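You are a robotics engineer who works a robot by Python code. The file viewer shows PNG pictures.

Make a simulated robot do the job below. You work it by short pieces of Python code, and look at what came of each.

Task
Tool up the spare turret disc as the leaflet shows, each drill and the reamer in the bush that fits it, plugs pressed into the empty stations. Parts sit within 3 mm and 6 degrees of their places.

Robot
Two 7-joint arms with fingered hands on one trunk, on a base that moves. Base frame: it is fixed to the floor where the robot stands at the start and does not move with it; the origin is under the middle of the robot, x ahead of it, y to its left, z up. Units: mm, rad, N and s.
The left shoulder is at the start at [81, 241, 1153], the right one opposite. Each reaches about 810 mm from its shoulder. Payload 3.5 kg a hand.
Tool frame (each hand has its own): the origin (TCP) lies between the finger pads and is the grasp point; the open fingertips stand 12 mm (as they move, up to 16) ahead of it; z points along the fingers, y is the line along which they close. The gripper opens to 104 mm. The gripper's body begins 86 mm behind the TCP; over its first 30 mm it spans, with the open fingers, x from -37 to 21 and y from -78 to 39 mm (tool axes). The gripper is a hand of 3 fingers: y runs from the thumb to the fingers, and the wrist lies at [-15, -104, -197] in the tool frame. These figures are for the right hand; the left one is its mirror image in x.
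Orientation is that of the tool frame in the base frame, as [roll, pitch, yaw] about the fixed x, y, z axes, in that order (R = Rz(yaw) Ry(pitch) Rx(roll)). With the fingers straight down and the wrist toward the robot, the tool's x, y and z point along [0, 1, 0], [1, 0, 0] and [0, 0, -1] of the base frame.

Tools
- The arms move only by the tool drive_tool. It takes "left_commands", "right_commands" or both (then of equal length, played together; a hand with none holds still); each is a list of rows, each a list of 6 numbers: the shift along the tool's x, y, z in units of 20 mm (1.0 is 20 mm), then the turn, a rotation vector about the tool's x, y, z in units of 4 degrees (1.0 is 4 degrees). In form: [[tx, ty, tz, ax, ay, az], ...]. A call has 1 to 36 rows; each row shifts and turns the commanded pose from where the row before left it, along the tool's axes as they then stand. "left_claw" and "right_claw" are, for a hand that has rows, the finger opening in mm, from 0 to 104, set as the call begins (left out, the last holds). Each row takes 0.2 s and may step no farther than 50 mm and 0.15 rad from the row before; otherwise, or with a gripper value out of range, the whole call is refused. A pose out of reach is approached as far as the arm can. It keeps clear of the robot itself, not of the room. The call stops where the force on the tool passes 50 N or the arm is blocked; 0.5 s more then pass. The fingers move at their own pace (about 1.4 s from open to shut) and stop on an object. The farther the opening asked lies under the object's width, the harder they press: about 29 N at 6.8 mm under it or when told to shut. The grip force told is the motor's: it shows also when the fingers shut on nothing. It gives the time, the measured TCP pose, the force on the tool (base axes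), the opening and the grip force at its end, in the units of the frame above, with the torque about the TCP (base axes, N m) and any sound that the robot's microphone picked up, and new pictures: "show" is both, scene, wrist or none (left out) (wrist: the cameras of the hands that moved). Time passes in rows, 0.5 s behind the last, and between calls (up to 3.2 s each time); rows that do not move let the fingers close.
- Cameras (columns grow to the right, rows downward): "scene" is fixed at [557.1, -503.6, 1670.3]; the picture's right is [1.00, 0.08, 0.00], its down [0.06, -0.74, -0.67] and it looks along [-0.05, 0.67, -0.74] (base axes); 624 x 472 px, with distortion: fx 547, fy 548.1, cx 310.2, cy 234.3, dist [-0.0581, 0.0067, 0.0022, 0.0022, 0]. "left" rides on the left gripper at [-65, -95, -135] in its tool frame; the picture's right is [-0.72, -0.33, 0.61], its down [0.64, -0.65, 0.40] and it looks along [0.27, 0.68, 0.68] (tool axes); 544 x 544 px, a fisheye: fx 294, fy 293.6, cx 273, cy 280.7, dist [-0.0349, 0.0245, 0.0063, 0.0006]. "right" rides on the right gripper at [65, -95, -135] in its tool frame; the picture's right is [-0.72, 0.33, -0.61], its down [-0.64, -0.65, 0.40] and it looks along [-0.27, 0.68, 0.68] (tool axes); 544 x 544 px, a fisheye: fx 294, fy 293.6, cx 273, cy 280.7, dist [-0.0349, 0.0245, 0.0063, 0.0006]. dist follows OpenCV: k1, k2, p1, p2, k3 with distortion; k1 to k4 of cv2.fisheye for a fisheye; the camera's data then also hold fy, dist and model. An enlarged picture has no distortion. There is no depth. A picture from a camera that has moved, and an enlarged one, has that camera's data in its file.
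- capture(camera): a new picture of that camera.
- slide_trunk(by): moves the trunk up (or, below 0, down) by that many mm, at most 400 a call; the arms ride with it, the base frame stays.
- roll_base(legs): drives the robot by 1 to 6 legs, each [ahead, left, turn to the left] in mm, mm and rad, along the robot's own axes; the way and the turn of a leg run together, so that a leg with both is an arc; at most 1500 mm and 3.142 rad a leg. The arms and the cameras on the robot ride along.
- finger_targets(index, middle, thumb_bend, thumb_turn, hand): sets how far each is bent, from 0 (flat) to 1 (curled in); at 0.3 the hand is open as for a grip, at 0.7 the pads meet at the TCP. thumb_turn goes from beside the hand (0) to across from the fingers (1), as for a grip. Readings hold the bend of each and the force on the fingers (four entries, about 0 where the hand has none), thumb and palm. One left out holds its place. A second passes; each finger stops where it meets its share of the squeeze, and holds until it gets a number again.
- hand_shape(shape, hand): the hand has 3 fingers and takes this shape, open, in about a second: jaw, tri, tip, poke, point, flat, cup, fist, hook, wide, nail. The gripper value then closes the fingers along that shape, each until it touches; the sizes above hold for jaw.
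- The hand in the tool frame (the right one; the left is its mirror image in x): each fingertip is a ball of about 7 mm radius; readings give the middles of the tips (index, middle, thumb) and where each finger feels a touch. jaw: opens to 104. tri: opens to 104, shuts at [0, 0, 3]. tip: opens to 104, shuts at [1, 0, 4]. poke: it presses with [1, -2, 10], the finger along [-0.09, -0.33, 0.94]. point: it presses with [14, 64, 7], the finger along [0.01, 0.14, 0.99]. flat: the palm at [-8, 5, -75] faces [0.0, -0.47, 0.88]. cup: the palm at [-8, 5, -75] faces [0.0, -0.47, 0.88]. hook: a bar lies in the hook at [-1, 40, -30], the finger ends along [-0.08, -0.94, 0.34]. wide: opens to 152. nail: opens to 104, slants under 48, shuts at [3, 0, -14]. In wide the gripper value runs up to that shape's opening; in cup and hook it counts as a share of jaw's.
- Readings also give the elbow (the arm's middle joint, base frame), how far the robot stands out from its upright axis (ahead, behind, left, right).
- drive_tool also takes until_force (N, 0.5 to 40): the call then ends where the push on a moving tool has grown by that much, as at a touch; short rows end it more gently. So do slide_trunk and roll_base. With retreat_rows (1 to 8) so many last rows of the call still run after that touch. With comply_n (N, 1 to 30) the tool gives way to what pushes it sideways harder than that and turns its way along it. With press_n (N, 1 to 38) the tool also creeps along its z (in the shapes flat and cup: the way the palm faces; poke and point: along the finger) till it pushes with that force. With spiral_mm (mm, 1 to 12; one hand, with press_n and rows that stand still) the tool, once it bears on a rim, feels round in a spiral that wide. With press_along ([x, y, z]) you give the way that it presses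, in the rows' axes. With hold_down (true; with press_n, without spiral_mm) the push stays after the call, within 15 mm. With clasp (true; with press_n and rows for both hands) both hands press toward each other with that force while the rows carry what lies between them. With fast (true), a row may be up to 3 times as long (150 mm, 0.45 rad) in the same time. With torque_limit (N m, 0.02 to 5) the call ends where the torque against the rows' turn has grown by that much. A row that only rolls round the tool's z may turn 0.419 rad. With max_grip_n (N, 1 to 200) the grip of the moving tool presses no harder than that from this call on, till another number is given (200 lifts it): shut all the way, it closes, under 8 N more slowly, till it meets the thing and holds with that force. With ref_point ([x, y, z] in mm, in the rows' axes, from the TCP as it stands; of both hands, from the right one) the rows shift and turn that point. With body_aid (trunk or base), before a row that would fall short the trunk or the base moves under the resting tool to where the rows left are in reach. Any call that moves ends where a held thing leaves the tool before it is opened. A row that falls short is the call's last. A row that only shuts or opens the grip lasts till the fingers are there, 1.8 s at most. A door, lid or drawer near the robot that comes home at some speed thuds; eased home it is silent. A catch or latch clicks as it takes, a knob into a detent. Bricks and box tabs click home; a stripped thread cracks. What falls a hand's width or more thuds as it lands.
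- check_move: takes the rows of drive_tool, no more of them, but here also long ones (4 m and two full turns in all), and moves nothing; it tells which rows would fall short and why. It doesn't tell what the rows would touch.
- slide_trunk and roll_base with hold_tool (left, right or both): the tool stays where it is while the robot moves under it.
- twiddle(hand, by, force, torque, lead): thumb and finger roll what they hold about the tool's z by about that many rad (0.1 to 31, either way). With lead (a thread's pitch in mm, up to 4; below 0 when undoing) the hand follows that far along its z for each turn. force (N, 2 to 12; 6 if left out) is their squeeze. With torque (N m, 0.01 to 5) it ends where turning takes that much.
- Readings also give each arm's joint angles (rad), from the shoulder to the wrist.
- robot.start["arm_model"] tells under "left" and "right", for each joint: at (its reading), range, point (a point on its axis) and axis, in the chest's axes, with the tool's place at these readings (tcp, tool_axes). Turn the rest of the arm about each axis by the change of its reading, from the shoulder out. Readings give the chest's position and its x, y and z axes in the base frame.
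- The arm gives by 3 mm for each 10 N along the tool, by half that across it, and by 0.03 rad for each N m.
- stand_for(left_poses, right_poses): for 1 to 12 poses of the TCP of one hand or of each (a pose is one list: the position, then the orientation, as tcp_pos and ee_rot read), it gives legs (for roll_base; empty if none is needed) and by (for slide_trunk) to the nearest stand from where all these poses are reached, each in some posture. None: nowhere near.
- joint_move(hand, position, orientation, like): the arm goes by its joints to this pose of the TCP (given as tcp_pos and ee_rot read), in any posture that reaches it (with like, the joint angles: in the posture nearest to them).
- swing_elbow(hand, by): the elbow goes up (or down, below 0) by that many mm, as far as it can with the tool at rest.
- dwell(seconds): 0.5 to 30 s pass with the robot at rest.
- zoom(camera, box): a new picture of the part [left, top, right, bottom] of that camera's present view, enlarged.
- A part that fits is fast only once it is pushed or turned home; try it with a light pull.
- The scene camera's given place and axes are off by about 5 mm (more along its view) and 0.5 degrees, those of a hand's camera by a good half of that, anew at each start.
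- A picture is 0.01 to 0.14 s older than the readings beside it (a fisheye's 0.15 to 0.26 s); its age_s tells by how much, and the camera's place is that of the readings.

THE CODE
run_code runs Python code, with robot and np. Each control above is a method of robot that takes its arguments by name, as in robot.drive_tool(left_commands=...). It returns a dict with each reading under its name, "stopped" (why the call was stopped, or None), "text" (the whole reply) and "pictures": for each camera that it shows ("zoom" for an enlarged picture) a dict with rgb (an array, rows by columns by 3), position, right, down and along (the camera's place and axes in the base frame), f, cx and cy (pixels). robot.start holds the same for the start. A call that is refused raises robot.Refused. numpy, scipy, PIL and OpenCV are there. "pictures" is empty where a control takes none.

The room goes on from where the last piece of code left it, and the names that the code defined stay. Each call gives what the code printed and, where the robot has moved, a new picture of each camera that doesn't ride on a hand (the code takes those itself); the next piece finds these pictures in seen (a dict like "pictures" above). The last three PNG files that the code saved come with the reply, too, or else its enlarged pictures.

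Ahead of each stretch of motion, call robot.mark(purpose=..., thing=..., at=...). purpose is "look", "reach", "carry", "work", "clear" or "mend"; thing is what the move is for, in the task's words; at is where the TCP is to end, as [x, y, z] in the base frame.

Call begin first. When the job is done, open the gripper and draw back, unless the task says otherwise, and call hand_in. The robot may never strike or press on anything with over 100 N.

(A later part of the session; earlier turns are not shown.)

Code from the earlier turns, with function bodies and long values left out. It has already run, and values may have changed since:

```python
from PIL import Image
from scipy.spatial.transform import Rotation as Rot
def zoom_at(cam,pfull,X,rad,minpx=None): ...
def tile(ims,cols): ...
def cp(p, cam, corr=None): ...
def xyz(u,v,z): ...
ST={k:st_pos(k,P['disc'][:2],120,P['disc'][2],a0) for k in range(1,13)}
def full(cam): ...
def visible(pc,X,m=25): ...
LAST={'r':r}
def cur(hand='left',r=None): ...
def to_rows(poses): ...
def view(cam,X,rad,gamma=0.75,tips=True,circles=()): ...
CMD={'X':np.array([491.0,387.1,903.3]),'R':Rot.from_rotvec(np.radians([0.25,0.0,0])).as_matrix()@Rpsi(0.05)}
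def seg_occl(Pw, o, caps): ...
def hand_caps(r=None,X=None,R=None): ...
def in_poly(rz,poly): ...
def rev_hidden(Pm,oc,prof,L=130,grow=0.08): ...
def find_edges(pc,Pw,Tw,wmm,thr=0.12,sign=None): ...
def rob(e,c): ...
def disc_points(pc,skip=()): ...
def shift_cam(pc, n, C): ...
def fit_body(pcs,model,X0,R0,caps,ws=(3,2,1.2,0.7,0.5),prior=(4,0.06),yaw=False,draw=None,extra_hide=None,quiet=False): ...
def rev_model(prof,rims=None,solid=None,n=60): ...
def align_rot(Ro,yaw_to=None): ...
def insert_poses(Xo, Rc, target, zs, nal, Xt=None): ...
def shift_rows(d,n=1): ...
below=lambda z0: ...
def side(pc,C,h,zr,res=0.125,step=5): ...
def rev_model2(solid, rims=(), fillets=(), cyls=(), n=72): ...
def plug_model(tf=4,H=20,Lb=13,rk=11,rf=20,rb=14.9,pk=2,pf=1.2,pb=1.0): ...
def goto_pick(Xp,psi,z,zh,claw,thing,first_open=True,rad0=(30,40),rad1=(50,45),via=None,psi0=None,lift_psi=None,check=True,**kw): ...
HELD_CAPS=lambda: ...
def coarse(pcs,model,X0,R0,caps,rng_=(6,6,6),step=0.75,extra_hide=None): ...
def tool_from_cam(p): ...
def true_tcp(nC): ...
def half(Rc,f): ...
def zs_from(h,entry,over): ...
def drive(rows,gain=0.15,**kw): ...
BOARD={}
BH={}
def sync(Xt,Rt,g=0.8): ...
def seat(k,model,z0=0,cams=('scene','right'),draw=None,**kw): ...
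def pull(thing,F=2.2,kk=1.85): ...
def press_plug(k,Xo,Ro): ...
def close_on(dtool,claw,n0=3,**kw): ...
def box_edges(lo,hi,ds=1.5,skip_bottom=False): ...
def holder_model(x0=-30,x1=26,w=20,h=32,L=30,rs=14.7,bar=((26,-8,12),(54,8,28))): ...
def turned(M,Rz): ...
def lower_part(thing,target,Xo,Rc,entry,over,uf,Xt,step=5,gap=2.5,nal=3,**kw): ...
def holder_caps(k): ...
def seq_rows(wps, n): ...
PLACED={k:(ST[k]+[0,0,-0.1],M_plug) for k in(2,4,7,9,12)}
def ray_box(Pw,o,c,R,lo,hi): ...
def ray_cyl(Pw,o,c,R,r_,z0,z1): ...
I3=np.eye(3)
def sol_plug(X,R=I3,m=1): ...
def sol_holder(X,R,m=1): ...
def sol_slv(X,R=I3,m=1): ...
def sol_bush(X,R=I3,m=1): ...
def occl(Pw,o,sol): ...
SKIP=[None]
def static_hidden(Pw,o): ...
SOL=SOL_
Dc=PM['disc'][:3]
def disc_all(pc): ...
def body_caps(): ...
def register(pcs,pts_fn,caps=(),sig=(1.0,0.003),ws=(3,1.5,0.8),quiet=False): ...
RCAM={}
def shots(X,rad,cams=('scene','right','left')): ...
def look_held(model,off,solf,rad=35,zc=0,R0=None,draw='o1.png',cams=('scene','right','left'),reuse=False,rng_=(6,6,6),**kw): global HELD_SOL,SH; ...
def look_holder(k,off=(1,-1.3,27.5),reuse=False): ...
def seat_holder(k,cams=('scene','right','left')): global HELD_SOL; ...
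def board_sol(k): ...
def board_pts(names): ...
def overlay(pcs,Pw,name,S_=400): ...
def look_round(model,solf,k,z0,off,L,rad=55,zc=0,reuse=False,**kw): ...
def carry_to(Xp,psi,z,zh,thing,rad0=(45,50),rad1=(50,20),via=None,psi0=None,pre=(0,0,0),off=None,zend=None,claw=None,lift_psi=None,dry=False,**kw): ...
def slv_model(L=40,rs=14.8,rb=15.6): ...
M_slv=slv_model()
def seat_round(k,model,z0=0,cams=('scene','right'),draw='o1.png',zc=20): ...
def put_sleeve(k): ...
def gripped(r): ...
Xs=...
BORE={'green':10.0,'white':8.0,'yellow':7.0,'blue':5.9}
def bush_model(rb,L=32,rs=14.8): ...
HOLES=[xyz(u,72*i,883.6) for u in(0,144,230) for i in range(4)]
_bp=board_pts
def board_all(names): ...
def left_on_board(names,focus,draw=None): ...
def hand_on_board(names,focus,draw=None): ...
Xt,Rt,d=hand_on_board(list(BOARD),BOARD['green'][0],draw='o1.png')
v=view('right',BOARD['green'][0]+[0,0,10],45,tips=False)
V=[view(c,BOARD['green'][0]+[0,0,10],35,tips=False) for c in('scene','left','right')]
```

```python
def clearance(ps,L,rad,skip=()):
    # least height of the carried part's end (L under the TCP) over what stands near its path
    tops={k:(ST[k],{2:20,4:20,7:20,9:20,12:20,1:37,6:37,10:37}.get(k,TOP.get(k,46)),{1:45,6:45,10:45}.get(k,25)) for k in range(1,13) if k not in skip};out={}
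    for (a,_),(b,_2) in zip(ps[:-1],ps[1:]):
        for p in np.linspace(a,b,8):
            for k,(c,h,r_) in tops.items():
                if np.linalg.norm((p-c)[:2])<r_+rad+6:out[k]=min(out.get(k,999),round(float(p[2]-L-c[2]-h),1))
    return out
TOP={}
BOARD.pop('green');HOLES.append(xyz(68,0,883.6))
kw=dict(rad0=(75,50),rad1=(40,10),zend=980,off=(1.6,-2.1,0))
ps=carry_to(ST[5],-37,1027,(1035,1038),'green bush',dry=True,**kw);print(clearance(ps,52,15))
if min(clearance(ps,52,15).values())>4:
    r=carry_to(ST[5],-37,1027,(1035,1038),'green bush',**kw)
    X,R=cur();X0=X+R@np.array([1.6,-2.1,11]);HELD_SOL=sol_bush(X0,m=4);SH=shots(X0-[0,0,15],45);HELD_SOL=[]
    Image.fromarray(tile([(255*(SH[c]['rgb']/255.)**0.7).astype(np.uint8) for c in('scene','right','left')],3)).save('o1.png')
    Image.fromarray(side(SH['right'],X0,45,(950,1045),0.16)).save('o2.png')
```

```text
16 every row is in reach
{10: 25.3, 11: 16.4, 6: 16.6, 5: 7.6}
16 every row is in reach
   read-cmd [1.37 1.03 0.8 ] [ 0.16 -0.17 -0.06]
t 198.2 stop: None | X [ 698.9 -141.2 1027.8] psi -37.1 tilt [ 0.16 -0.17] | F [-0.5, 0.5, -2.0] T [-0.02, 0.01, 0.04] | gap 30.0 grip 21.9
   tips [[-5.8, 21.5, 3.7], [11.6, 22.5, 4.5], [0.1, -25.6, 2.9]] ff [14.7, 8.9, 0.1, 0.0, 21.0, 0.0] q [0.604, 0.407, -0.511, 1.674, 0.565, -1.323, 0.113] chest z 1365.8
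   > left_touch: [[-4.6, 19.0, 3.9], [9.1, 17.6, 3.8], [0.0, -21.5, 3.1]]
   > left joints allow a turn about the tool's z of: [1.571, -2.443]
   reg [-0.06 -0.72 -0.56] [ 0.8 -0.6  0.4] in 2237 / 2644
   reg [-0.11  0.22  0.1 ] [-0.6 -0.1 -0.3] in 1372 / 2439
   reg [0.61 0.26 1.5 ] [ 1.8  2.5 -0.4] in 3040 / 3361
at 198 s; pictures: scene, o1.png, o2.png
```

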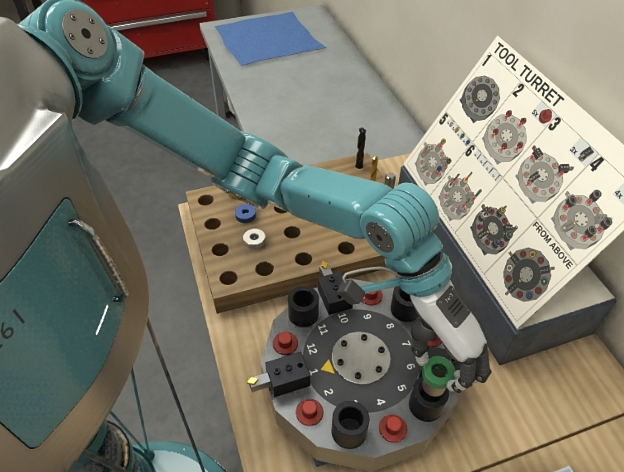

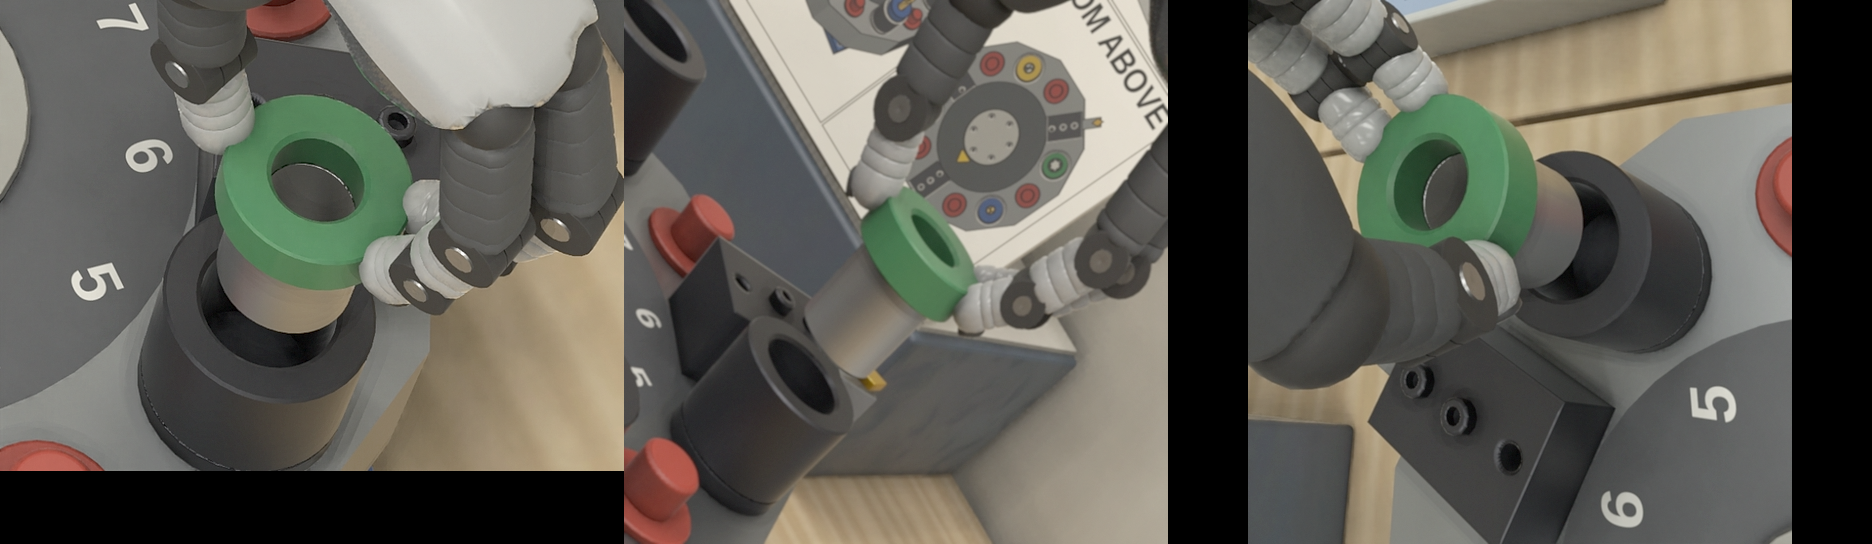

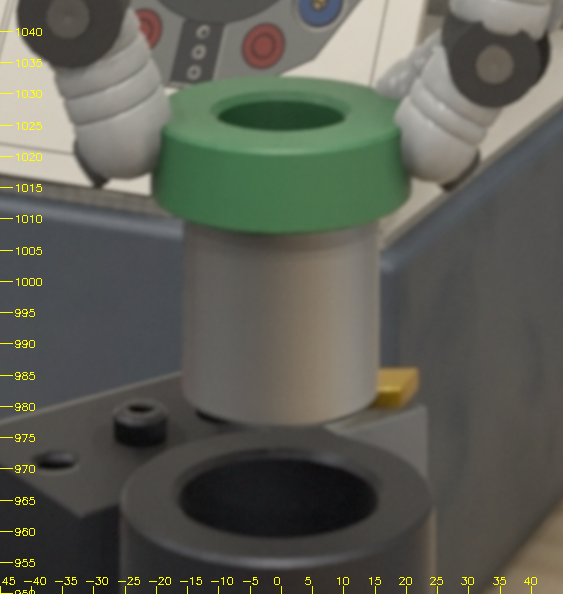

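```python
MB={k:bush_model(BORE[k],L=32.5,rs=15.65) for k in BORE}
def slv_model(L=40,rs=14.8,rb=16.0):
    solid=[(rb,43.8),(rb+1.2,45),(24.3,45),(25,44.3),(25,0),(rs,0),(rs,-L+1.5),(rs-1.5,-L),(0,-L),(0,8),(rb,8)]
    return rev_model2(solid,rims=[(rb+1.2,45),(rb,43.8),(25,44.3),(25,0),(rs,-L+1.5)],cyls=[(25,0,44.3),(rs,0,-L+1.5)])
M_slv=slv_model()
for k in(3,5,8,11):PLACED[k]=(PLACED[k][0],M_slv)
def bush_target(k):return np.r_[PLACED[k][0][:2],ST[k][2]+46.8]
def look_bush(name,k,reuse=False):
    Xo,Ro=look_held(MB[name],(1.6,-2.1,12),sol_bush,rad=45,zc=-15,reuse=reuse)
    Xt,Rt=true_tcp(SH['left_n']);print('   bottom to bore',bush_target(k)-(Xo-32.5*Ro[:,2]),'true-cmd',Xt-CMD['X'],'part in tool',Rt.T@(Xo-Xt));return Xo,Ro,Xt,Rt
Xo,Ro,Xt,Rt=look_bush('green',5)
```

```text
reg [ 0.07 -0.6  -0.39] [ 0.6 -0.3  0.3] in 2267 / 2626
   reg [-0.18 -0.11  0.08] [ 0.1  0.  -0.3] in 1269 / 2388
   reg [0.75 0.17 1.52] [ 2.2  3.1 -0.4] in 3167 / 3346
   fit [ 697.67 -139.61 1015.7 ] axis lean(deg) [ 0.23 -0.98]  [(212, 240), (144, 192), (70, 91)]
   bottom to bore [ -0.73  -0.25 -14.97] true-cmd [ 1.51 -0.02  2.61] part in tool [ 1.02 -2.74 14.04]
at 198 s; pictures: o1.png
```

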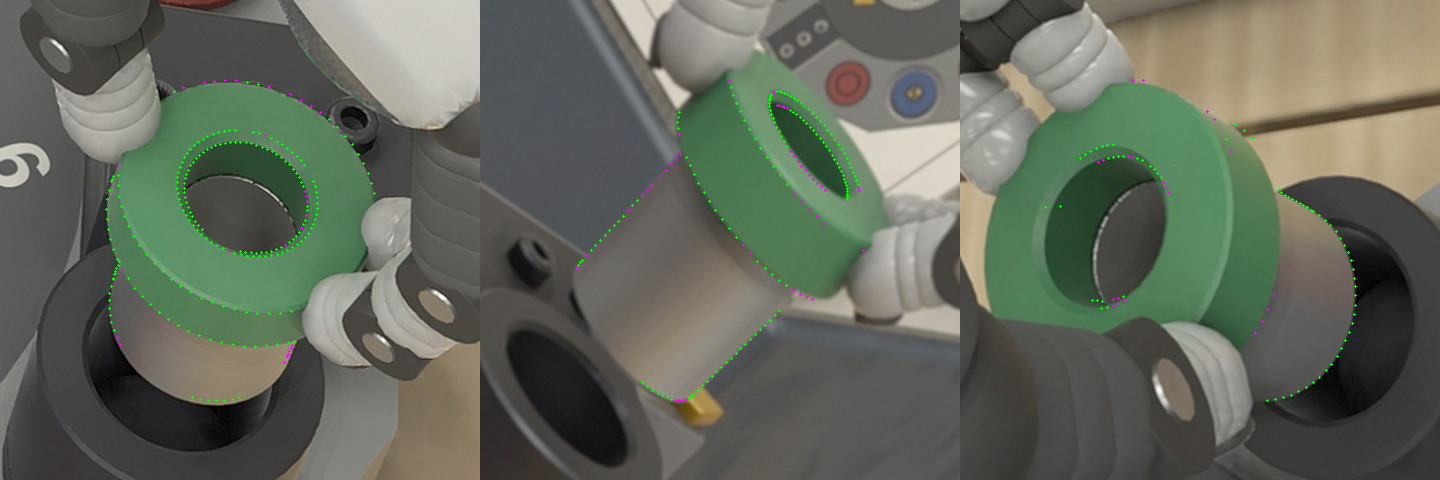

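```python
for pr in(('scene','left'),('scene','right'),('left','right')):
    pcs=[SH[c] for c in pr];X1=coarse(pcs,MB['green'],Xo,I3,hand_caps(),(4,4,4),0.5);print(pr,X1)
    a,b=fit_body(pcs,MB['green'],X1,I3,hand_caps(),ws=(2,1.5,1,0.7,0.5),draw='o1.png' if pr==('scene','left') else None)
    print('      bottom',bush_target(5)-(a-32.5*b[:,2]))
pf=cp(full('right'),'right');q=cp(zoom_at('right',pf,Dc,140),'right');q.update(RCAM);print(RCAM['position'],pf['position'])
q2=cp(zoom_at('right',pf,ST[4]+[0,0,20],60),'right');q2.update(RCAM)
overlay([q,q2,SH['left']],disc_all(q)[0],'o2.png')
```

```text
('scene', 'left') [ 698.17 -139.61 1015.7 ]
   fit [ 697.95 -139.22 1014.48] axis lean(deg) [ 0.14 -0.05]  [(214, 258), (49, 93)]
      bottom [ -1.06  -0.11 -13.74]
('scene', 'right') [ 697.67 -139.61 1015.7 ]
   fit [ 697.59 -139.94 1015.79] axis lean(deg) [0.21 0.09]  [(235, 260), (128, 181)]
      bottom [ -0.66   0.69 -15.06]
('left', 'right') [ 698.17 -139.11 1015.7 ]
   fit [ 698.02 -139.   1015.58] axis lean(deg) [ 0.74 -0.01]  [(125, 142), (156, 198)]
      bottom [ -0.79  -0.31 -14.84]
[ 394.44 -470.78 1157.61] [ 392.62 -471.33 1158.75]
at 198 s; pictures: o1.png, o2.png
```

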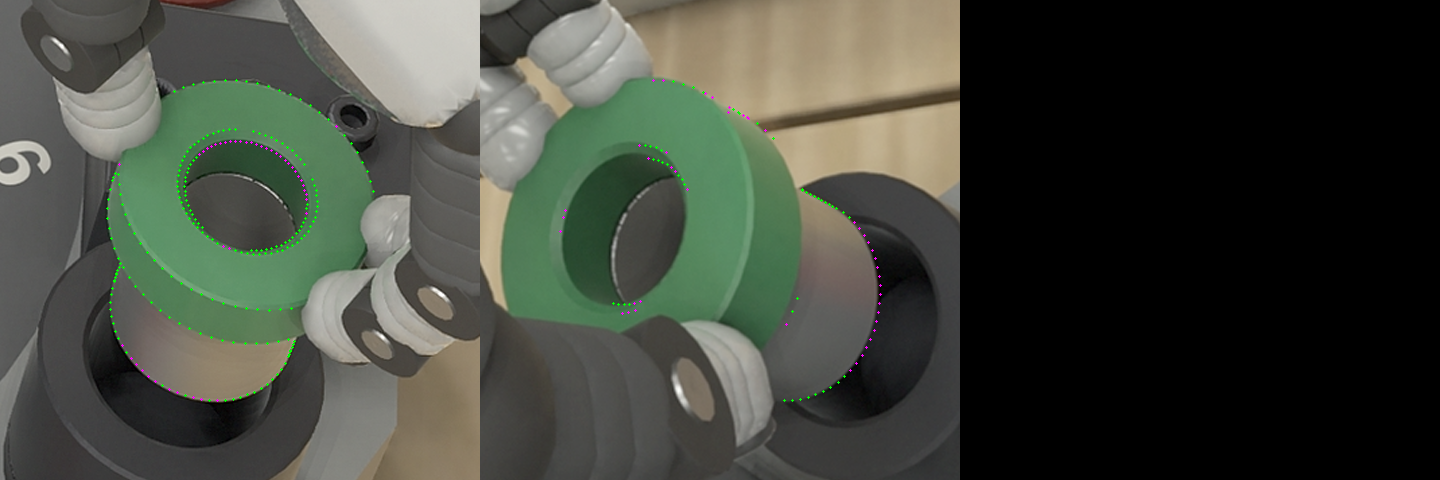

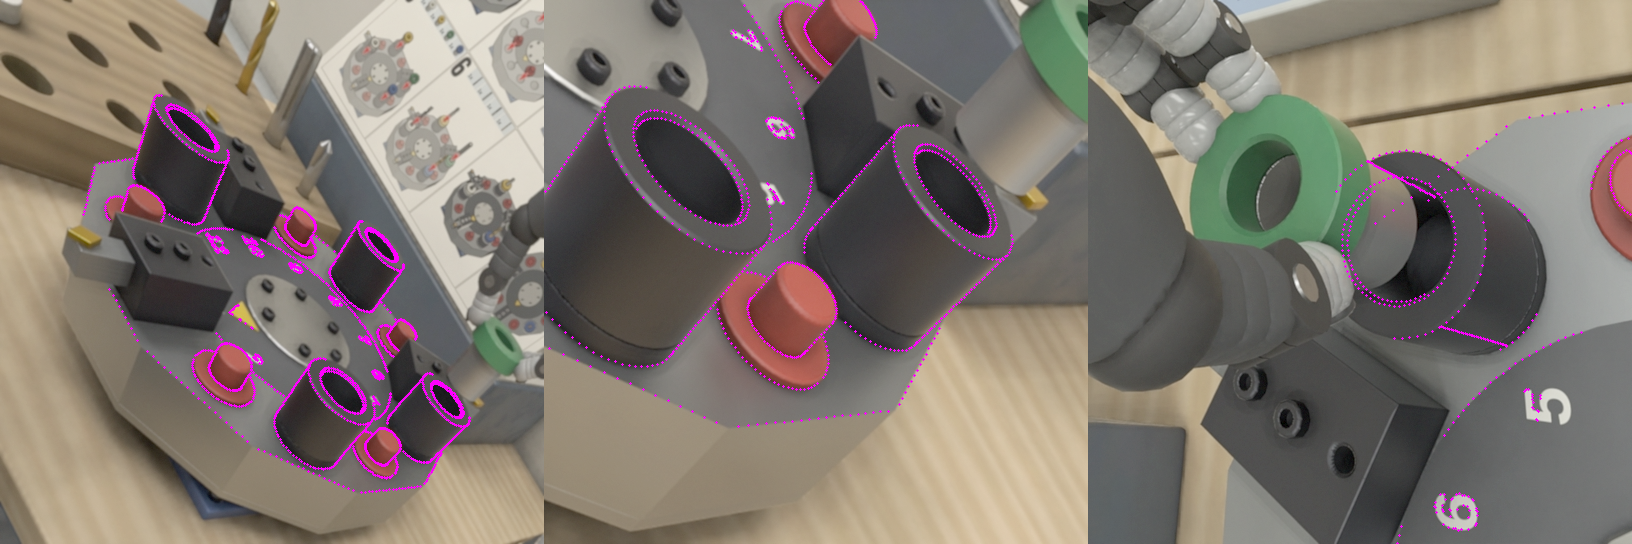

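```python
def seat_bush(name,k,cams=('scene','right'),draw='o1.png'):
    X0=bush_target(k);SOL[k]=sol_slv(ST[k])[:1]+sol_bush(X0)[:1];keep=PLACED.pop(k);S_=shots(X0,40,cams=cams);PLACED[k]=keep;SKIP[0]=k
    Xb,Rb_=fit_body([S_[c] for c in cams],MB[name],X0,np.eye(3),hand_caps(),ws=(2.5,1.5,1,0.6,0.5),draw=draw,extra_hide=below(X0[2]-1.2));print('   seat',k,Xb-X0);SKIP[0]=None
    return Xb,Rb_
def put_bush(name,k):
    sync(Xt,Rt);TOFF=Rt.T@(Xo-Xt)
    r=lower_part(name+' bush',bush_target(k),Xo,align_rot(Ro),32.5,3,12,Xt)
    X,R=cur();print('left to go',X+R@TOFF-bush_target(k));TOP[k]=59
    return seat_bush(name,k,cams=('scene','right','left'))
Xo=np.array([697.85,-139.45,1015.2]);Ro=Rot.from_rotvec([0,0.005,0]).as_matrix()
Xs,Rs=put_bush('green',5)
```

```text
read-cmd [-0.23  0.74  3.54] [-0.13 -0.08  0.14]
t 201.5 stop: None | X [ 697.6 -141.2  982.8] psi -36.9 tilt [-0.05 -0.36] | F [-0.4, 1.0, 2.5] T [0.01, 0.04, 0.03] | gap 30.3 grip 22.7
   tips [[-7.1, 21.9, 4.3], [11.6, 22.5, 4.5], [-0.4, -25.4, 2.5]] ff [14.7, 9.3, 0.0, 0.1, 22.9, 0.0] q [0.541, 0.393, -0.529, 1.588, 0.532, -1.189, 0.08] chest z 1365.8
   > left_mean force: [-0.64, 0.67, 2.87]
   > left_touch: [[-4.4, 18.7, 3.9], [9.2, 18.8, 3.5], [0.2, -21.7, 2.3]]
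   > right_mean force: [-0.07, -0.11, 0.23]
   > left joints allow a turn about the tool's z of: [1.396, -2.269]
left to go [-0.51  0.7   0.01]
   reg [ 0.21 -0.57 -0.46] [ 0.6 -0.1  0.3] in 1699 / 1997
   reg [-0.39  0.24  0.05] [-0.1 -0.5  0.1] in 1253 / 2196
   reg [ 0.31 -0.57  0.05] [ 1.9  3.2 -2. ] in 2295 / 2424
   fit [ 696.7  -139.16  968.23] axis lean(deg) [-0.15 -0.27]  [(187, 215), (139, 154), (140, 162)]
   seat 5 [-0.11  0.14 -0.  ]
at 202 s; pictures: scene, o1.png
```

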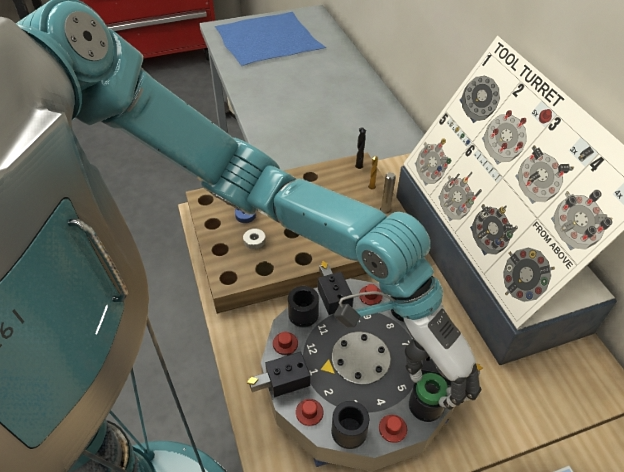

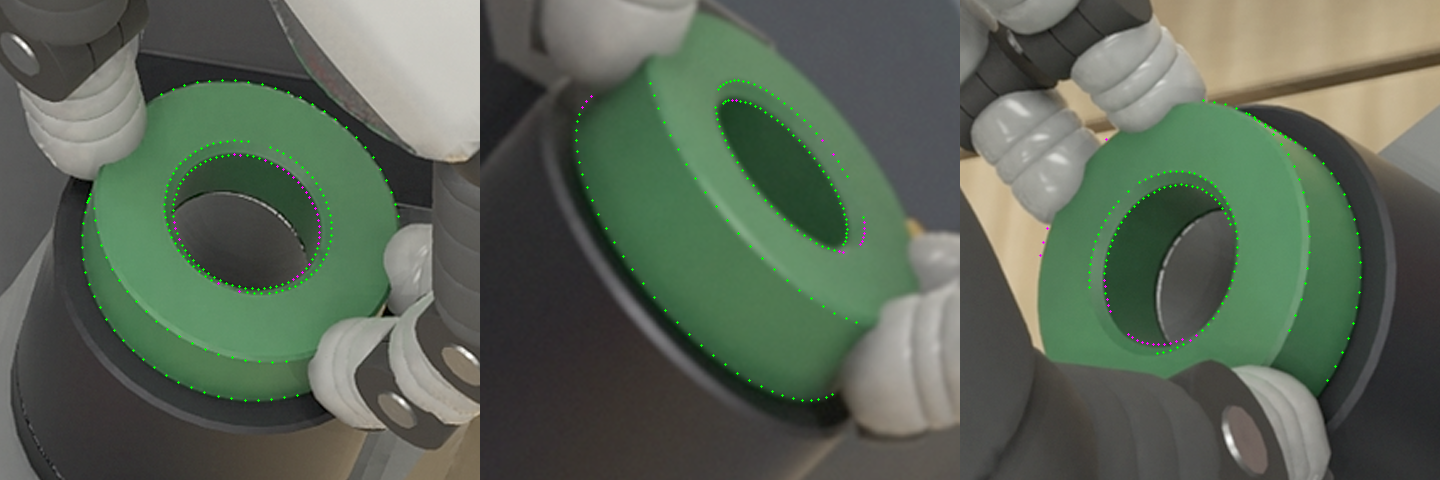

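```python
BUSH={5:Xs.copy()}
GOFF=np.array([1.6,-2.1,0])
def pick_bush(name,psi,zh,**kw):
    r=goto_pick(BOARD[name][0],psi,900.5,zh,54,name+' bush',rad0=(18,35),rad1=(45,55),**kw)
    Xt,Rt,d=hand_on_board(list(BOARD),BOARD[name][0]);sync(Xt,Rt,0.9)
    if np.abs(d-[1.6,-2.1,11.8]).max()>6:raise Exception('far off')
    r=close_on(d-[1.6,-2.1,11.8],25)
    X0=BOARD.pop(name)[0];HOLES.append(np.r_[X0[:2],883.6]);return r
r=pick_bush('white',-58,(1015,1000))
if gripped(r):
    kw=dict(rad0=(80,50),rad1=(35,8),zend=982,off=(1.2,-2.5,0))
    ps=carry_to(ST[11],-70,1024,(1030,1032),'white bush',dry=True,**kw);cl=clearance(ps,47,16);print(cl)
    if min(cl.values())>4:
        r=carry_to(ST[11],-70,1024,(1030,1032),'white bush',**kw)
        Xo,Ro,Xt,Rt=look_bush('white',11)
```

```text
18 every row is in reach
   read-cmd [-0.06 -0.46 -1.4 ] [-0.16 -0.24  0.14]
t 207.3 stop: None | X [395.7 189.9 899.1] psi -57.9 tilt [-0.16 -0.24] | F [-0.7, 0.1, 0.2] T [-0.01, 0.0, 0.01] | gap 53.4 grip 0.1
   tips [[-5.9, 33.5, 4.9], [11.2, 34.4, 4.3], [-0.4, -35.0, 3.1]] ff [0.0, 0.0, 0.1, 0.1, 0.0, 0.0] q [-0.801, 0.494, 0.621, 1.887, 1.438, -1.147, -1.37] chest z 1366.4
   > left joints allow a turn about the tool's z of: [2.967, -1.222]
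   reg [-1.39 -1.6   2.25] [ 1.9 -1.3 -1.1] in 582 / 670
   true [395.67 188.95 901.05] true-cmd [-0.07 -1.34  0.76] tilt [-0.17 -0.26 -0.01] part in tool [ 2.38 -3.34 15.64]
   read-cmd [0.1  0.56 1.07] [0.19 0.08 0.07]
t 208.6 stop: None | X [395.8 191.1 898.2] psi -57.9 tilt [ 0.08 -0.08] | F [-0.1, 0.9, 5.4] T [0.02, 0.06, 0.04] | gap 29.5 grip 28.1
   tips [[-8.6, 22.4, 4.2], [11.8, 23.3, 4.4], [-0.5, -26.3, 2.9]] ff [20.3, 8.9, 0.0, 0.0, 31.8, 0.1] q [-0.798, 0.497, 0.62, 1.876, 1.438, -1.147, -1.375] chest z 1366.5
   > left_mean force: [-0.12, -0.02, 6.98]
   > left_touch: [[-6.9, 19.2, 5.5], [9.3, 16.9, 4.2], [-0.3, -22.0, 4.5]]
   > right_mean force: [-0.09, -0.18, 0.08]
   > left joints allow a turn about the tool's z of: [2.967, -1.222]
11 every row is in reach
{11: 9.6, 10: 18.6}
11 every row is in reach
   read-cmd [ 0.09  2.14 -1.3 ] [-0.13  0.44  0.05]
t 211.4 stop: None | X [ 505.7    5.1 1022.7] psi -69.9 tilt [-0.13  0.44] | F [-0.2, -0.7, -2.7] T [0.02, -0.03, 0.0] | gap 29.0 grip 17.1
   tips [[-5.7, 21.0, 4.9], [11.3, 20.2, 3.8], [0.4, -27.2, 1.9]] ff [12.7, 7.4, 0.0, 0.1, 17.3, 0.0] q [-0.208, 0.857, 0.058, 2.248, 1.21, -1.26, -0.541] chest z 1366.3
   > left_touch: [[-5.2, 18.1, 3.4], [9.7, 18.1, 4.1], [0.5, -22.1, 2.8]]
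   > left joints allow a turn about the tool's z of: [3.491, -0.873]
   reg [ 0.   -0.72  0.07] [ 0.5 -0.4  0.3] in 2445 / 2904
   reg [-0.24 -0.55  0.78] [-1.6 -1.2 -0.3] in 1211 / 2272
   reg [-0.4  -1.75  0.44] [ 5.8  1.7 -1. ] in 2447 / 2681
   fit [ 504.91    8.47 1009.64] axis lean(deg) [ 1.66 -0.12]  [(43, 77), (130, 169), (188, 226)]
   bottom to bore [ 2.4  -2.76 -8.92] true-cmd [-1.33  0.84 -3.14] part in tool [ 2.16 -3.84 11.01]
at 211 s; pictures: scene, o1.png
```

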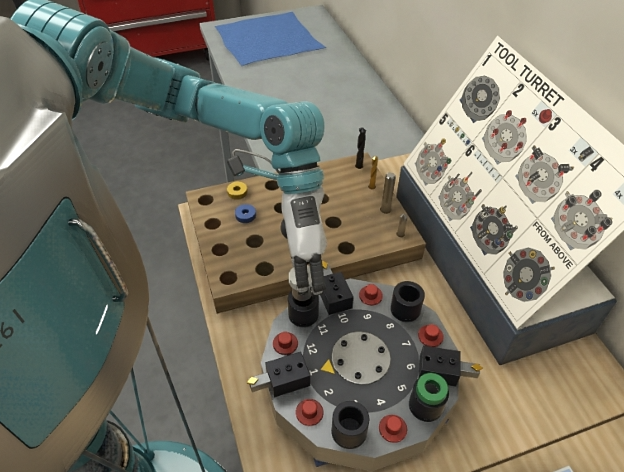

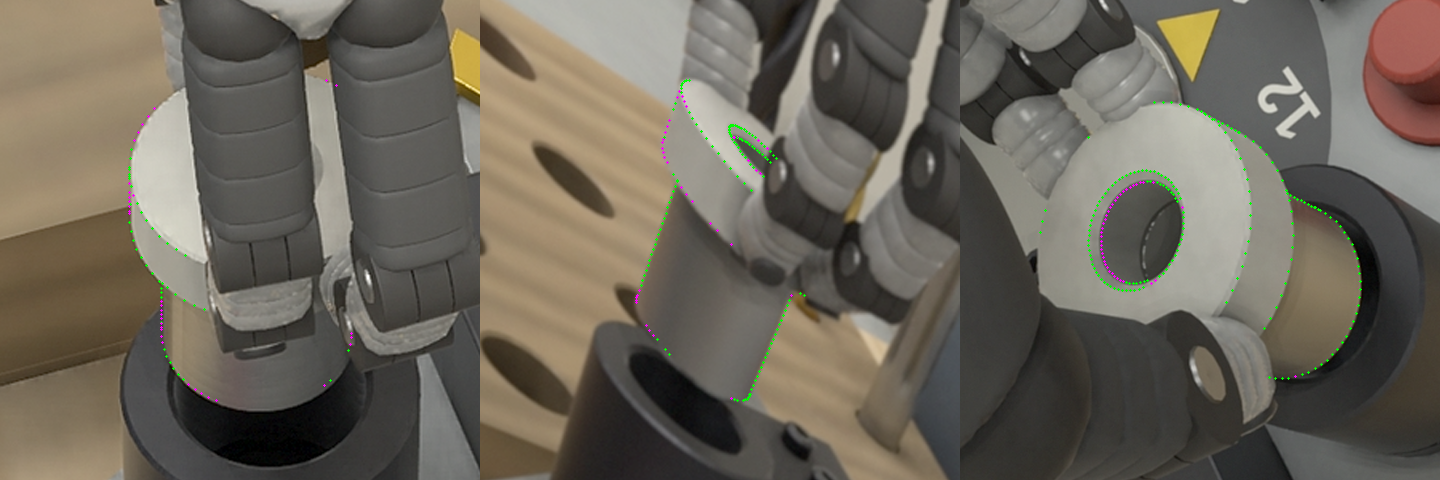

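```python
Xs,Rs=put_bush('white',11)
```

```text
read-cmd [2.8  1.22 2.63] [ 0.14 -0.07  0.09]
t 214.5 stop: None | X [508.5   2.5 979.5] psi -69.8 tilt [ 0.01 -1.46] | F [-0.7, 2.3, 4.5] T [0.08, 0.02, 0.03] | gap 29.4 grip 17.9
   tips [[-5.7, 21.0, 4.9], [11.3, 20.2, 3.8], [0.4, -27.2, 1.9]] ff [12.2, 7.5, 0.1, 0.0, 19.9, 0.0] q [-0.243, 0.803, -0.01, 2.173, 1.122, -1.162, -0.632] chest z 1366.4
   > left_mean force: [-1.27, 3.26, 4.47]
   > left_touch: [[-4.5, 16.9, 3.9], [9.7, 16.7, 3.6], [0.9, -22.7, 2.6]]
   > right_mean force: [-0.08, -0.28, -0.12]
   > left joints allow a turn about the tool's z of: [3.84, -1.571]
left to go [3.12 1.07 0.27]
   reg [ 0.24 -0.71  0.14] [ 0.4 -0.1  0.3] in 2340 / 2671
   reg [-0.61  0.45  0.11] [ 0.4  0.4 -1. ] in 1022 / 2061
   reg [-1.36 -0.3  -0.8 ] [ 1.4 -1.9 -0.1] in 1965 / 2100
   fit [506.7    5.63 968.39] axis lean(deg) [-0.31 -0.09]  [(43, 45), (79, 115), (163, 183)]
   seat 11 [ 0.33 -0.14  0.15]
at 215 s; pictures: scene, o1.png
```

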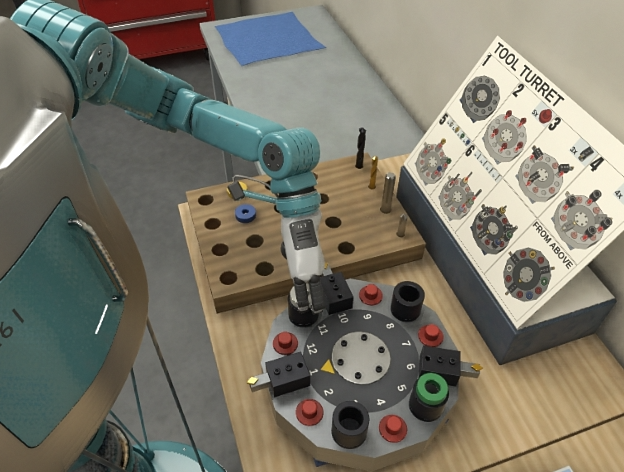

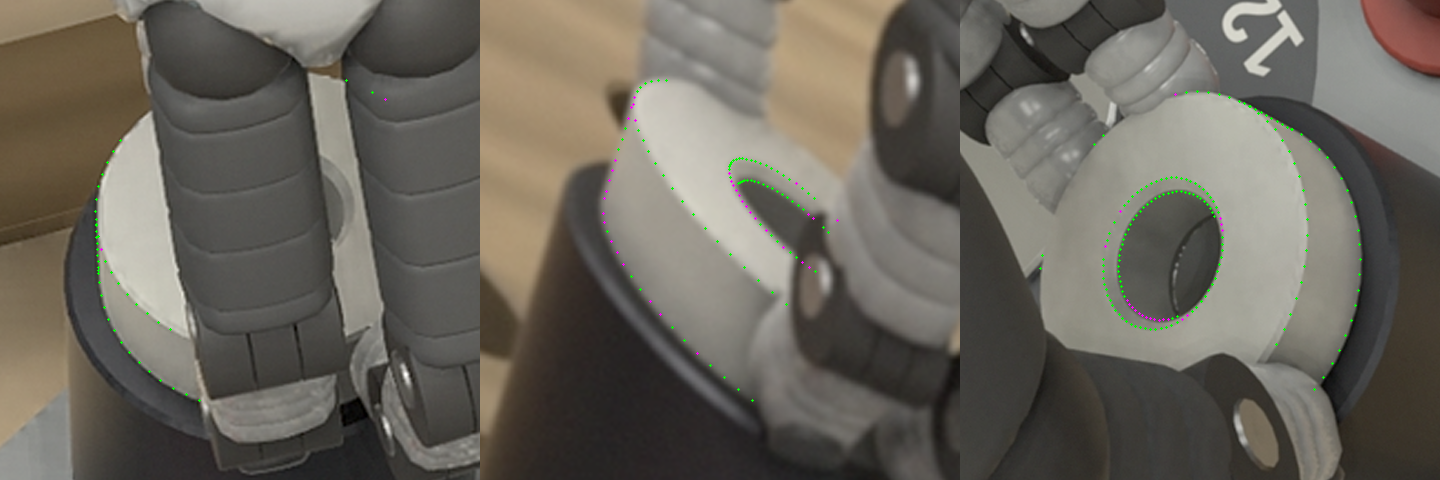

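```python
def pick_bush(name,psi,zh,**kw):
    r=goto_pick(BOARD[name][0],psi,900.5,zh,54,name+' bush',rad0=(18,35),rad1=(45,55),**kw)
    Xt,Rt,d=hand_on_board(list(BOARD),BOARD[name][0]);sync(Xt,Rt,0.9)
    if np.abs(d-[1.6,-2.1,12.6]).max()>6:raise Exception('far off')
    r=close_on((d-[1.6,-2.1,12.6])*[0.8,0.8,0.9],25)
    X0=BOARD.pop(name)[0];HOLES.append(np.r_[X0[:2],883.6]);return r
r=pick_bush('blue',-50,(1012,990))
Xs,Rs=seat_bush('white',11);BUSH[11]=Xs.copy()
if gripped(r):
    kw=dict(rad0=(80,50),rad1=(40,15),zend=982,off=(1.5,-3,0),lift_psi=-55)
    ps=carry_to(ST[3],-55,1024,(1038,1042),'blue bush',dry=True,**kw);cl=clearance(ps,47,16);print(cl)
    if min(cl.values())>4:
        r=carry_to(ST[3],-55,1024,(1038,1042),'blue bush',**kw)
        Xo,Ro,Xt,Rt=look_bush('blue',3)
```

```text
14 every row is in reach
   read-cmd [ 2.36  0.62 -0.9 ] [-0.01  0.07 -0.29]
t 219.6 stop: None | X [370.7 257.4 899.6] psi -50.3 tilt [-0.01  0.07] | F [-0.6, 0.1, -0.3] T [0.03, 0.01, -0.04] | gap 54.3 grip 0.0
   tips [[-5.3, 34.0, 3.6], [10.7, 35.4, 3.6], [-0.2, -35.3, 3.2]] ff [0.1, 0.1, 0.0, 0.1, 0.1, 0.0] q [-0.756, 0.389, 0.846, 1.737, 1.457, -1.306, -1.487] chest z 1366.6
   > left joints allow a turn about the tool's z of: [2.967, -1.222]
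   reg [ 1.26 -0.47  0.84] [ 1.7 -0.9 -2.8] in 608 / 751
   true [371.13 256.59 899.5 ] true-cmd [ 2.44 -0.28 -0.86] tilt [-0.14 -0.1  -0.16] part in tool [-0.43 -4.08 14.09]
   read-cmd [0.87 0.21 0.75] [ 0.06  0.11 -0.17]
t 220.9 stop: None | X [369.5 257.  899. ] psi -50.3 tilt [-0.01  0.07] | F [0.1, 0.2, -0.1] T [0.01, -0.02, 0.0] | gap 29.7 grip 26.4
   tips [[-6.3, 23.3, 3.8], [11.2, 21.8, 4.4], [-0.1, -24.5, 2.8]] ff [19.2, 8.9, 0.0, 0.0, 28.6, 0.1] q [-0.757, 0.386, 0.845, 1.733, 1.457, -1.304, -1.494] chest z 1366.6
   > left_mean force: [0.2, 0.07, 0.6]
   > left_touch: [[-5.7, 19.6, 3.5], [8.6, 17.9, 3.7], [0.2, -21.5, 2.9]]
   > right_mean force: [0.1, -0.23, 0.05]
   > left joints allow a turn about the tool's z of: [2.967, -1.222]
   reg [ 0.18 -0.68  0.14] [ 0.4 -0.2  0.3] in 2311 / 2670
   reg [ 0.88 -0.07 -0.63] [0.9 0.6 1.1] in 1049 / 2089
   fit [506.72   5.77 968.18] axis lean(deg) [-0.1  -0.16]  [(217, 250), (149, 197)]
   seat 11 [ 0.35 -0.01 -0.06]
18 every row is in reach
{11: 12.5, 12: 52.0, 1: 35.3, 2: 52.2, 3: 9.6}
18 every row is in reach
   read-cmd [-1.01  1.33  2.1 ] [-0.04 -0.1   0.18]
t 225.1 stop: None | X [ 585.6 -188.  1026.1] psi -54.8 tilt [-0.04 -0.1 ] | F [-0.5, 1.0, -2.7] T [-0.02, 0.02, 0.03] | gap 30.1 grip 22.9
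   tips [[-4.7, 23.0, 3.7], [11.2, 21.8, 4.4], [0.1, -25.8, 2.5]] ff [15.9, 6.7, 0.1, 0.0, 22.2, 0.0] q [0.365, 0.281, -0.454, 1.991, 0.531, -1.489, -0.101] chest z 1365.9
   > left_touch: [[-4.6, 18.9, 3.6], [8.5, 17.8, 3.7], [-0.1, -20.9, 2.6]]
   > left joints allow a turn about the tool's z of: [3.316, -1.222]
   reg [-0.38 -0.45  0.13] [ 0.2 -0.6 -0.2] in 2226 / 2601
   reg [-0.39  0.11  0.35] [-0.7 -0.1 -1.1] in 1295 / 2153
   reg [-0.   -1.67  0.38] [ 2.   1.9 -2.5] in 2536 / 2817
   fit [ 583.78 -187.54 1011.62] axis lean(deg) [0.91 0.25]  [(160, 182), (193, 223), (153, 218)]
   bottom to bore [  2.95   1.36 -10.89] true-cmd [-1.5  -0.92 -0.72] part in tool [ 0.48 -2.73 11.98]
at 225 s; pictures: scene, o1.png
```

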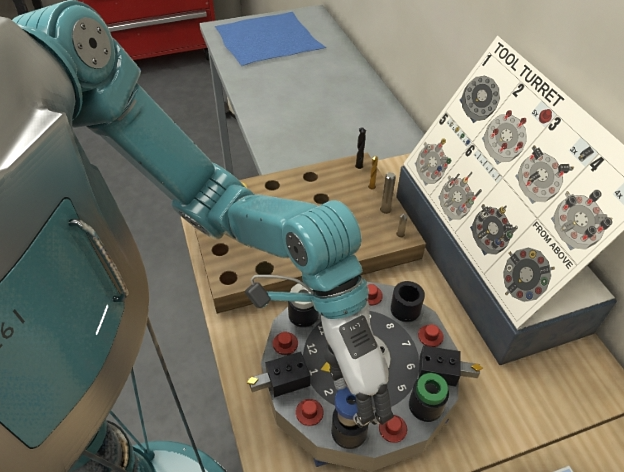

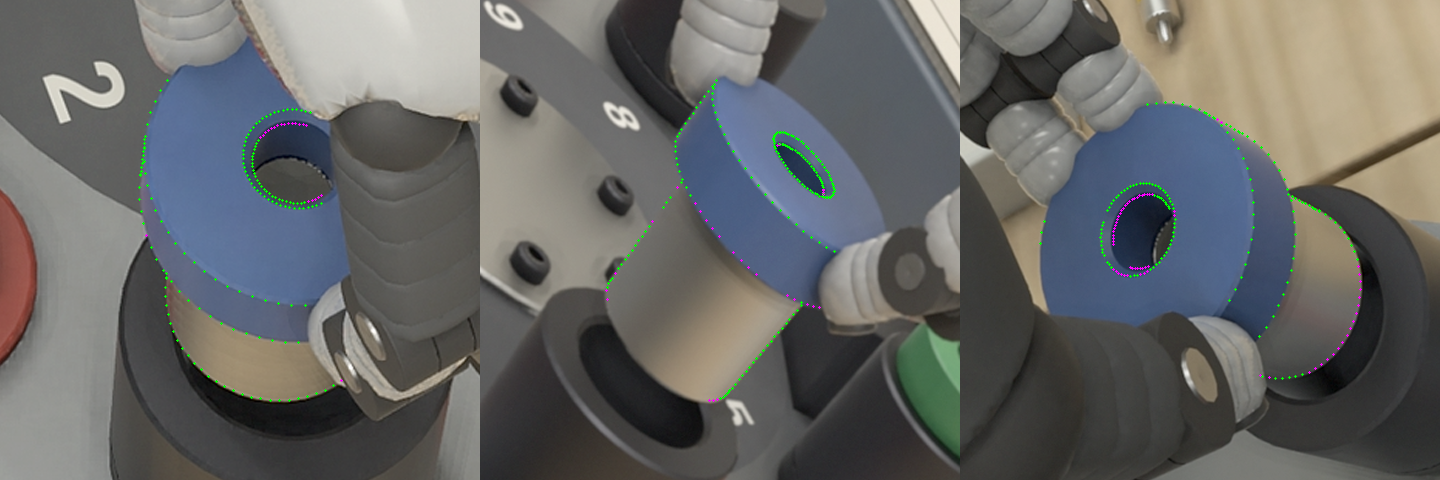

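```python
Xs,Rs=put_bush('blue',3)
if abs(Xs[2]-bush_target(3)[2])<0.9 and not LAST['r']['stopped']:
    r=pick_bush('yellow',-35,(1020,1000))
    Xs,Rs=seat_bush('blue',3);BUSH[3]=Xs.copy()
    if gripped(r):
        kw=dict(rad0=(70,50),rad1=(40,8),zend=982,off=(1.2,-2.7,0))
        ps=carry_to(ST[8],-25,1024,(1010,1032),'yellow bush',dry=True,**kw);cl=clearance(ps,47,16);print(cl)
        if min(cl.values())>4:
            r=carry_to(ST[8],-25,1024,(1010,1032),'yellow bush',**kw)
            Xo,Ro,Xt,Rt=look_bush('yellow',8)
```

```text
read-cmd [ 0.8  -0.09  4.03] [-0.2  -0.3   0.03]
t 228.2 stop: None | X [ 588.3 -188.8  981.4] psi -54.9 tilt [ 0.05 -1.23] | F [-1.0, 0.2, 3.2] T [0.04, 0.05, 0.04] | gap 30.2 grip 23.3
   tips [[-6.4, 22.7, 3.8], [11.2, 21.8, 4.4], [0.1, -25.8, 2.5]] ff [16.4, 6.5, 0.1, 0.0, 24.3, 0.0] q [0.3, 0.291, -0.475, 1.904, 0.494, -1.333, -0.155] chest z 1366.0
   > left_mean force: [-1.75, 1.11, 2.99]
   > left_touch: [[-6.4, 18.7, 4.4], [9.2, 17.3, 4.9], [0.4, -21.1, 2.1]]
   > right_mean force: [-0.49, 0.25, 0.0]
   > left joints allow a turn about the tool's z of: [3.142, -0.873]
left to go [1.17 0.05 1.16]
   reg [-0.64 -0.26  0.13] [ 0.  -0.8 -0.4] in 1768 / 2131
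   reg [ 0.41  0.1  -0.48] [0.8 0.  1.5] in 1108 / 1828
   reg [-1.17  0.13 -0.11] [ 0.4 -0.4 -1.2] in 1907 / 2009
   fit [ 587.01 -186.17  968.4 ] axis lean(deg) [-0.47 -0.51]  [(115, 122), (159, 169), (140, 168)]
   seat 3 [0.8  0.15 0.16]
21 every row is in reach
   read-cmd [1.97 0.98 0.9 ] [ 0.1   0.04 -0.4 ]
t 234.7 stop: None | X [343.2 324.3 901.4] psi -35.4 tilt [0.1  0.04] | F [0.1, -0.2, 0.0] T [-0.04, 0.02, 0.02] | gap 53.0 grip 0.1
   tips [[-5.2, 33.9, 3.8], [10.8, 33.7, 3.4], [0.3, -34.7, 2.3]] ff [0.0, 0.1, 0.0, 0.0, 0.1, 0.0] q [-0.756, 0.358, 1.018, 1.587, 1.489, -1.304, -1.477] chest z 1364.1
   > left joints allow a turn about the tool's z of: [4.363, -1.222]
   reg [-1.3  -0.59  1.49] [ 1.4  0.4 -0.3] in 500 / 642
   true [343.22 324.61 902.5 ] true-cmd [1.7  1.14 1.87] tilt [ 0.01 -0.06 -0.25] part in tool [-0.63 -3.   17.1 ]
   read-cmd [-1.04 -0.15 -0.26] [ 0.08  0.07 -0.1 ]
t 235.9 stop: None | X [340.4 323.3 898. ] psi -35.3 tilt [0.1  0.04] | F [-2.8, 0.6, 1.4] T [-0.01, 0.01, 0.06] | gap 32.2 grip 19.9
   tips [[-6.6, 23.6, 4.1], [10.8, 24.2, 2.5], [-0.1, -24.9, 2.5]] ff [15.1, 7.8, 0.0, 0.0, 23.3, 0.0] q [-0.754, 0.351, 1.014, 1.58, 1.485, -1.299, -1.485] chest z 1364.1
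   > left_mean force: [-0.82, 0.63, 1.5]
   > left_touch: [[-5.2, 19.1, 3.8], [9.7, 18.9, 3.1], [1.2, -21.6, 2.9]]
   > right_mean force: [0.21, -0.07, 0.0]
   > left joints allow a turn about the tool's z of: [4.014, -1.222]
   reg [-0.91 -0.28 -0.02] [ 0.1 -1.1 -0.6] in 2371 / 2786
   reg [ 0.35 -0.04  0.05] [0.2 0.8 0.2] in 1300 / 2189
   fit [ 587.02 -186.25  968.4 ] axis lean(deg) [-0.36 -0.42]  [(206, 264), (208, 214)]
   seat 3 [0.81 0.07 0.16]
16 every row is in reach
{9: 38.7, 8: 9.6}
16 every row is in reach
   read-cmd [ 0.2  -1.25 -0.9 ] [0.32 0.14 0.26]
t 239.5 stop: None | X [ 676.2   25.  1023.1] psi -24.7 tilt [0.32 0.14] | F [-0.1, 0.4, -3.7] T [0.0, -0.03, -0.02] | gap 30.9 grip 25.4
   tips [[-4.9, 22.4, 3.1], [12.0, 24.2, 4.6], [-0.1, -24.9, 2.5]] ff [14.3, 8.4, 0.0, 0.1, 22.1, 0.0] q [0.251, 0.564, -0.049, 1.874, 0.625, -1.37, 0.0] chest z 1366.8
   > left_touch: [[-4.5, 19.8, 3.9], [11.2, 19.7, 4.5], [0.2, -20.0, 2.9]]
   > left joints allow a turn about the tool's z of: [2.967, -3.665]
   reg [-0.84 -1.16 -0.42] [ 1.2 -1.2 -0.1] in 2292 / 2787
   reg [ 0.75 -0.72  0.68] [-0.6  2.1  0.1] in 1147 / 2083
   reg [-2.13  2.31  2.17] [ 2.3 -1.5 -8.6] in 3513 / 3866
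   fit [ 676.61   30.02 1010.09] axis lean(deg) [0.53 2.55]  [(161, 202), (70, 115), (89, 125)]
   bottom to bore [-2.11  0.07 -9.39] true-cmd [-0.84  1.49 -0.24] part in tool [ 2.76  0.25 13.55]
at 240 s; pictures: scene, o1.png
```

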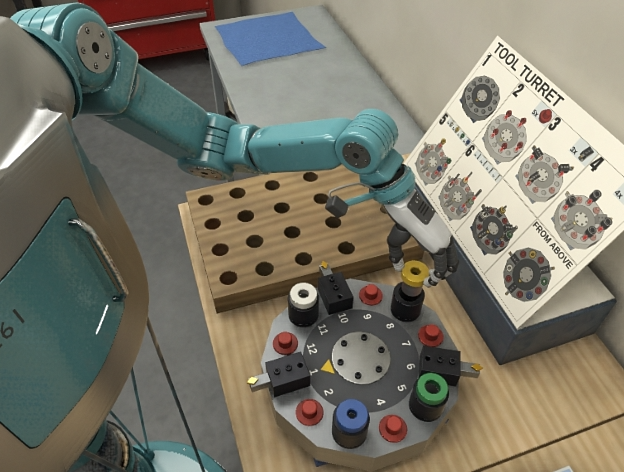

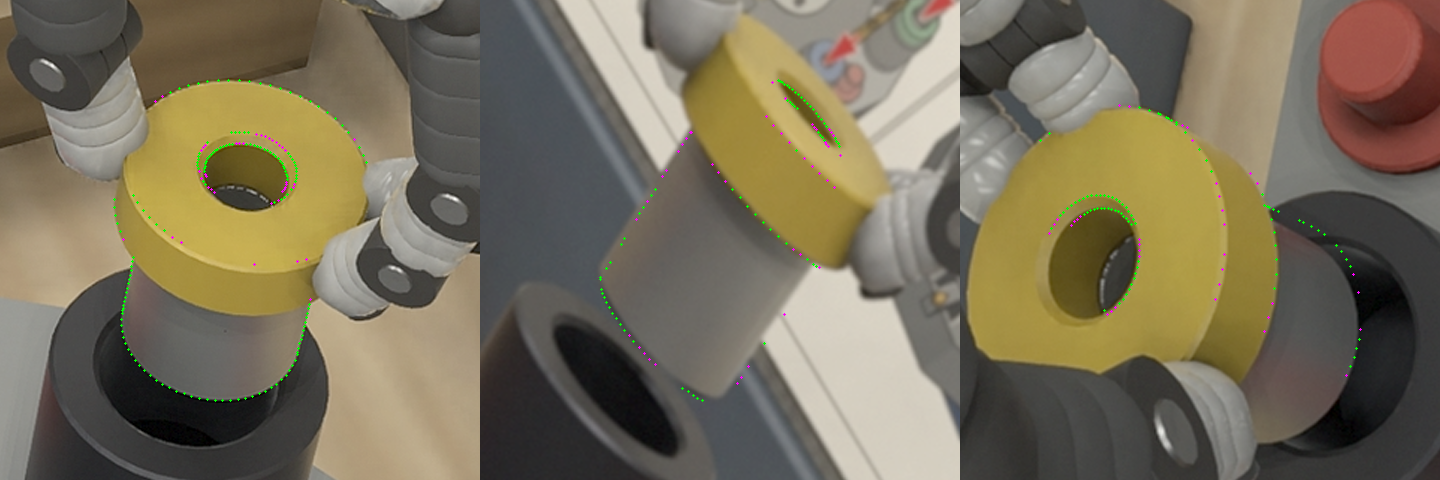

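```python
def score_pose(pcs,model,X,R,caps,extra_hide=None):
    s=0
    for pc in pcs:
        Pm,Tm=model(R.T@(pc['position']-X));Pw=X+Pm@R.T;m=~(seg_occl(Pw,pc['position'],caps)|static_hidden(Pw,pc['position']))
        if extra_hide is not None:m&=~extra_hide(Pw,pc['position'])
        if m.sum()<3:continue
        ok,q,nn,k,g=find_edges(pc,Pw[m],Tm[m]@R.T,0.5);s+=np.sqrt(np.minimum(g[ok],1.5)).sum()
    return s
def multi_fit(pcs,model,X0,caps,leans=(-6,0,6),rng_=(5,5,5),draw='o1.png',**kw):
    best=[]
    for a in leans:
        for b in leans:
            R0=Rot.from_rotvec(np.radians([-b,a,0])).as_matrix();X1=coarse(pcs,model,X0,R0,caps,rng_,1.0,extra_hide=kw.get('extra_hide'))
            X,R=fit_body(pcs,model,X1,R0,caps,ws=(2.5,1.5,1,0.6),quiet=True,prior=(4,0.1),**kw);best.append((score_pose(pcs,model,X,R,caps,kw.get('extra_hide')),X,R))
    best.sort(key=lambda t:-t[0]);print([(round(s),X,np.degrees(R[:2,2])) for s,X,R in best[:3]])
    return fit_body(pcs,model,best[0][1],best[0][2],caps,ws=(1,0.7,0.5),draw=draw,prior=(4,0.1),**kw)
pcs=[SH[c] for c in('scene','right','left')]
Xo,Ro=multi_fit(pcs,MB['yellow'],np.array([676,28,1011.]),hand_caps())
print('   bottom to bore',bush_target(8)-(Xo-32.5*Ro[:,2]),'part in tool',Rt.T@(Xo-Xt))
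```

```text
[(466, array([ 676.46,   28.04, 1011.92]), array([-1.05,  0.65])), (466, array([ 676.18,   30.57, 1011.41]), array([-0.83, -0.1 ])), (466, array([ 676.12,   30.52, 1011.37]), array([-0.28, -0.1 ]))]
   fit [ 676.22   28.08 1011.91] axis lean(deg) [0.07 0.25]  [(226, 258), (111, 166), (36, 57)]
   bottom to bore [ -1.99   0.72 -11.17] part in tool [ 0.85  0.73 11.72]
at 240 s; pictures: o1.png
```

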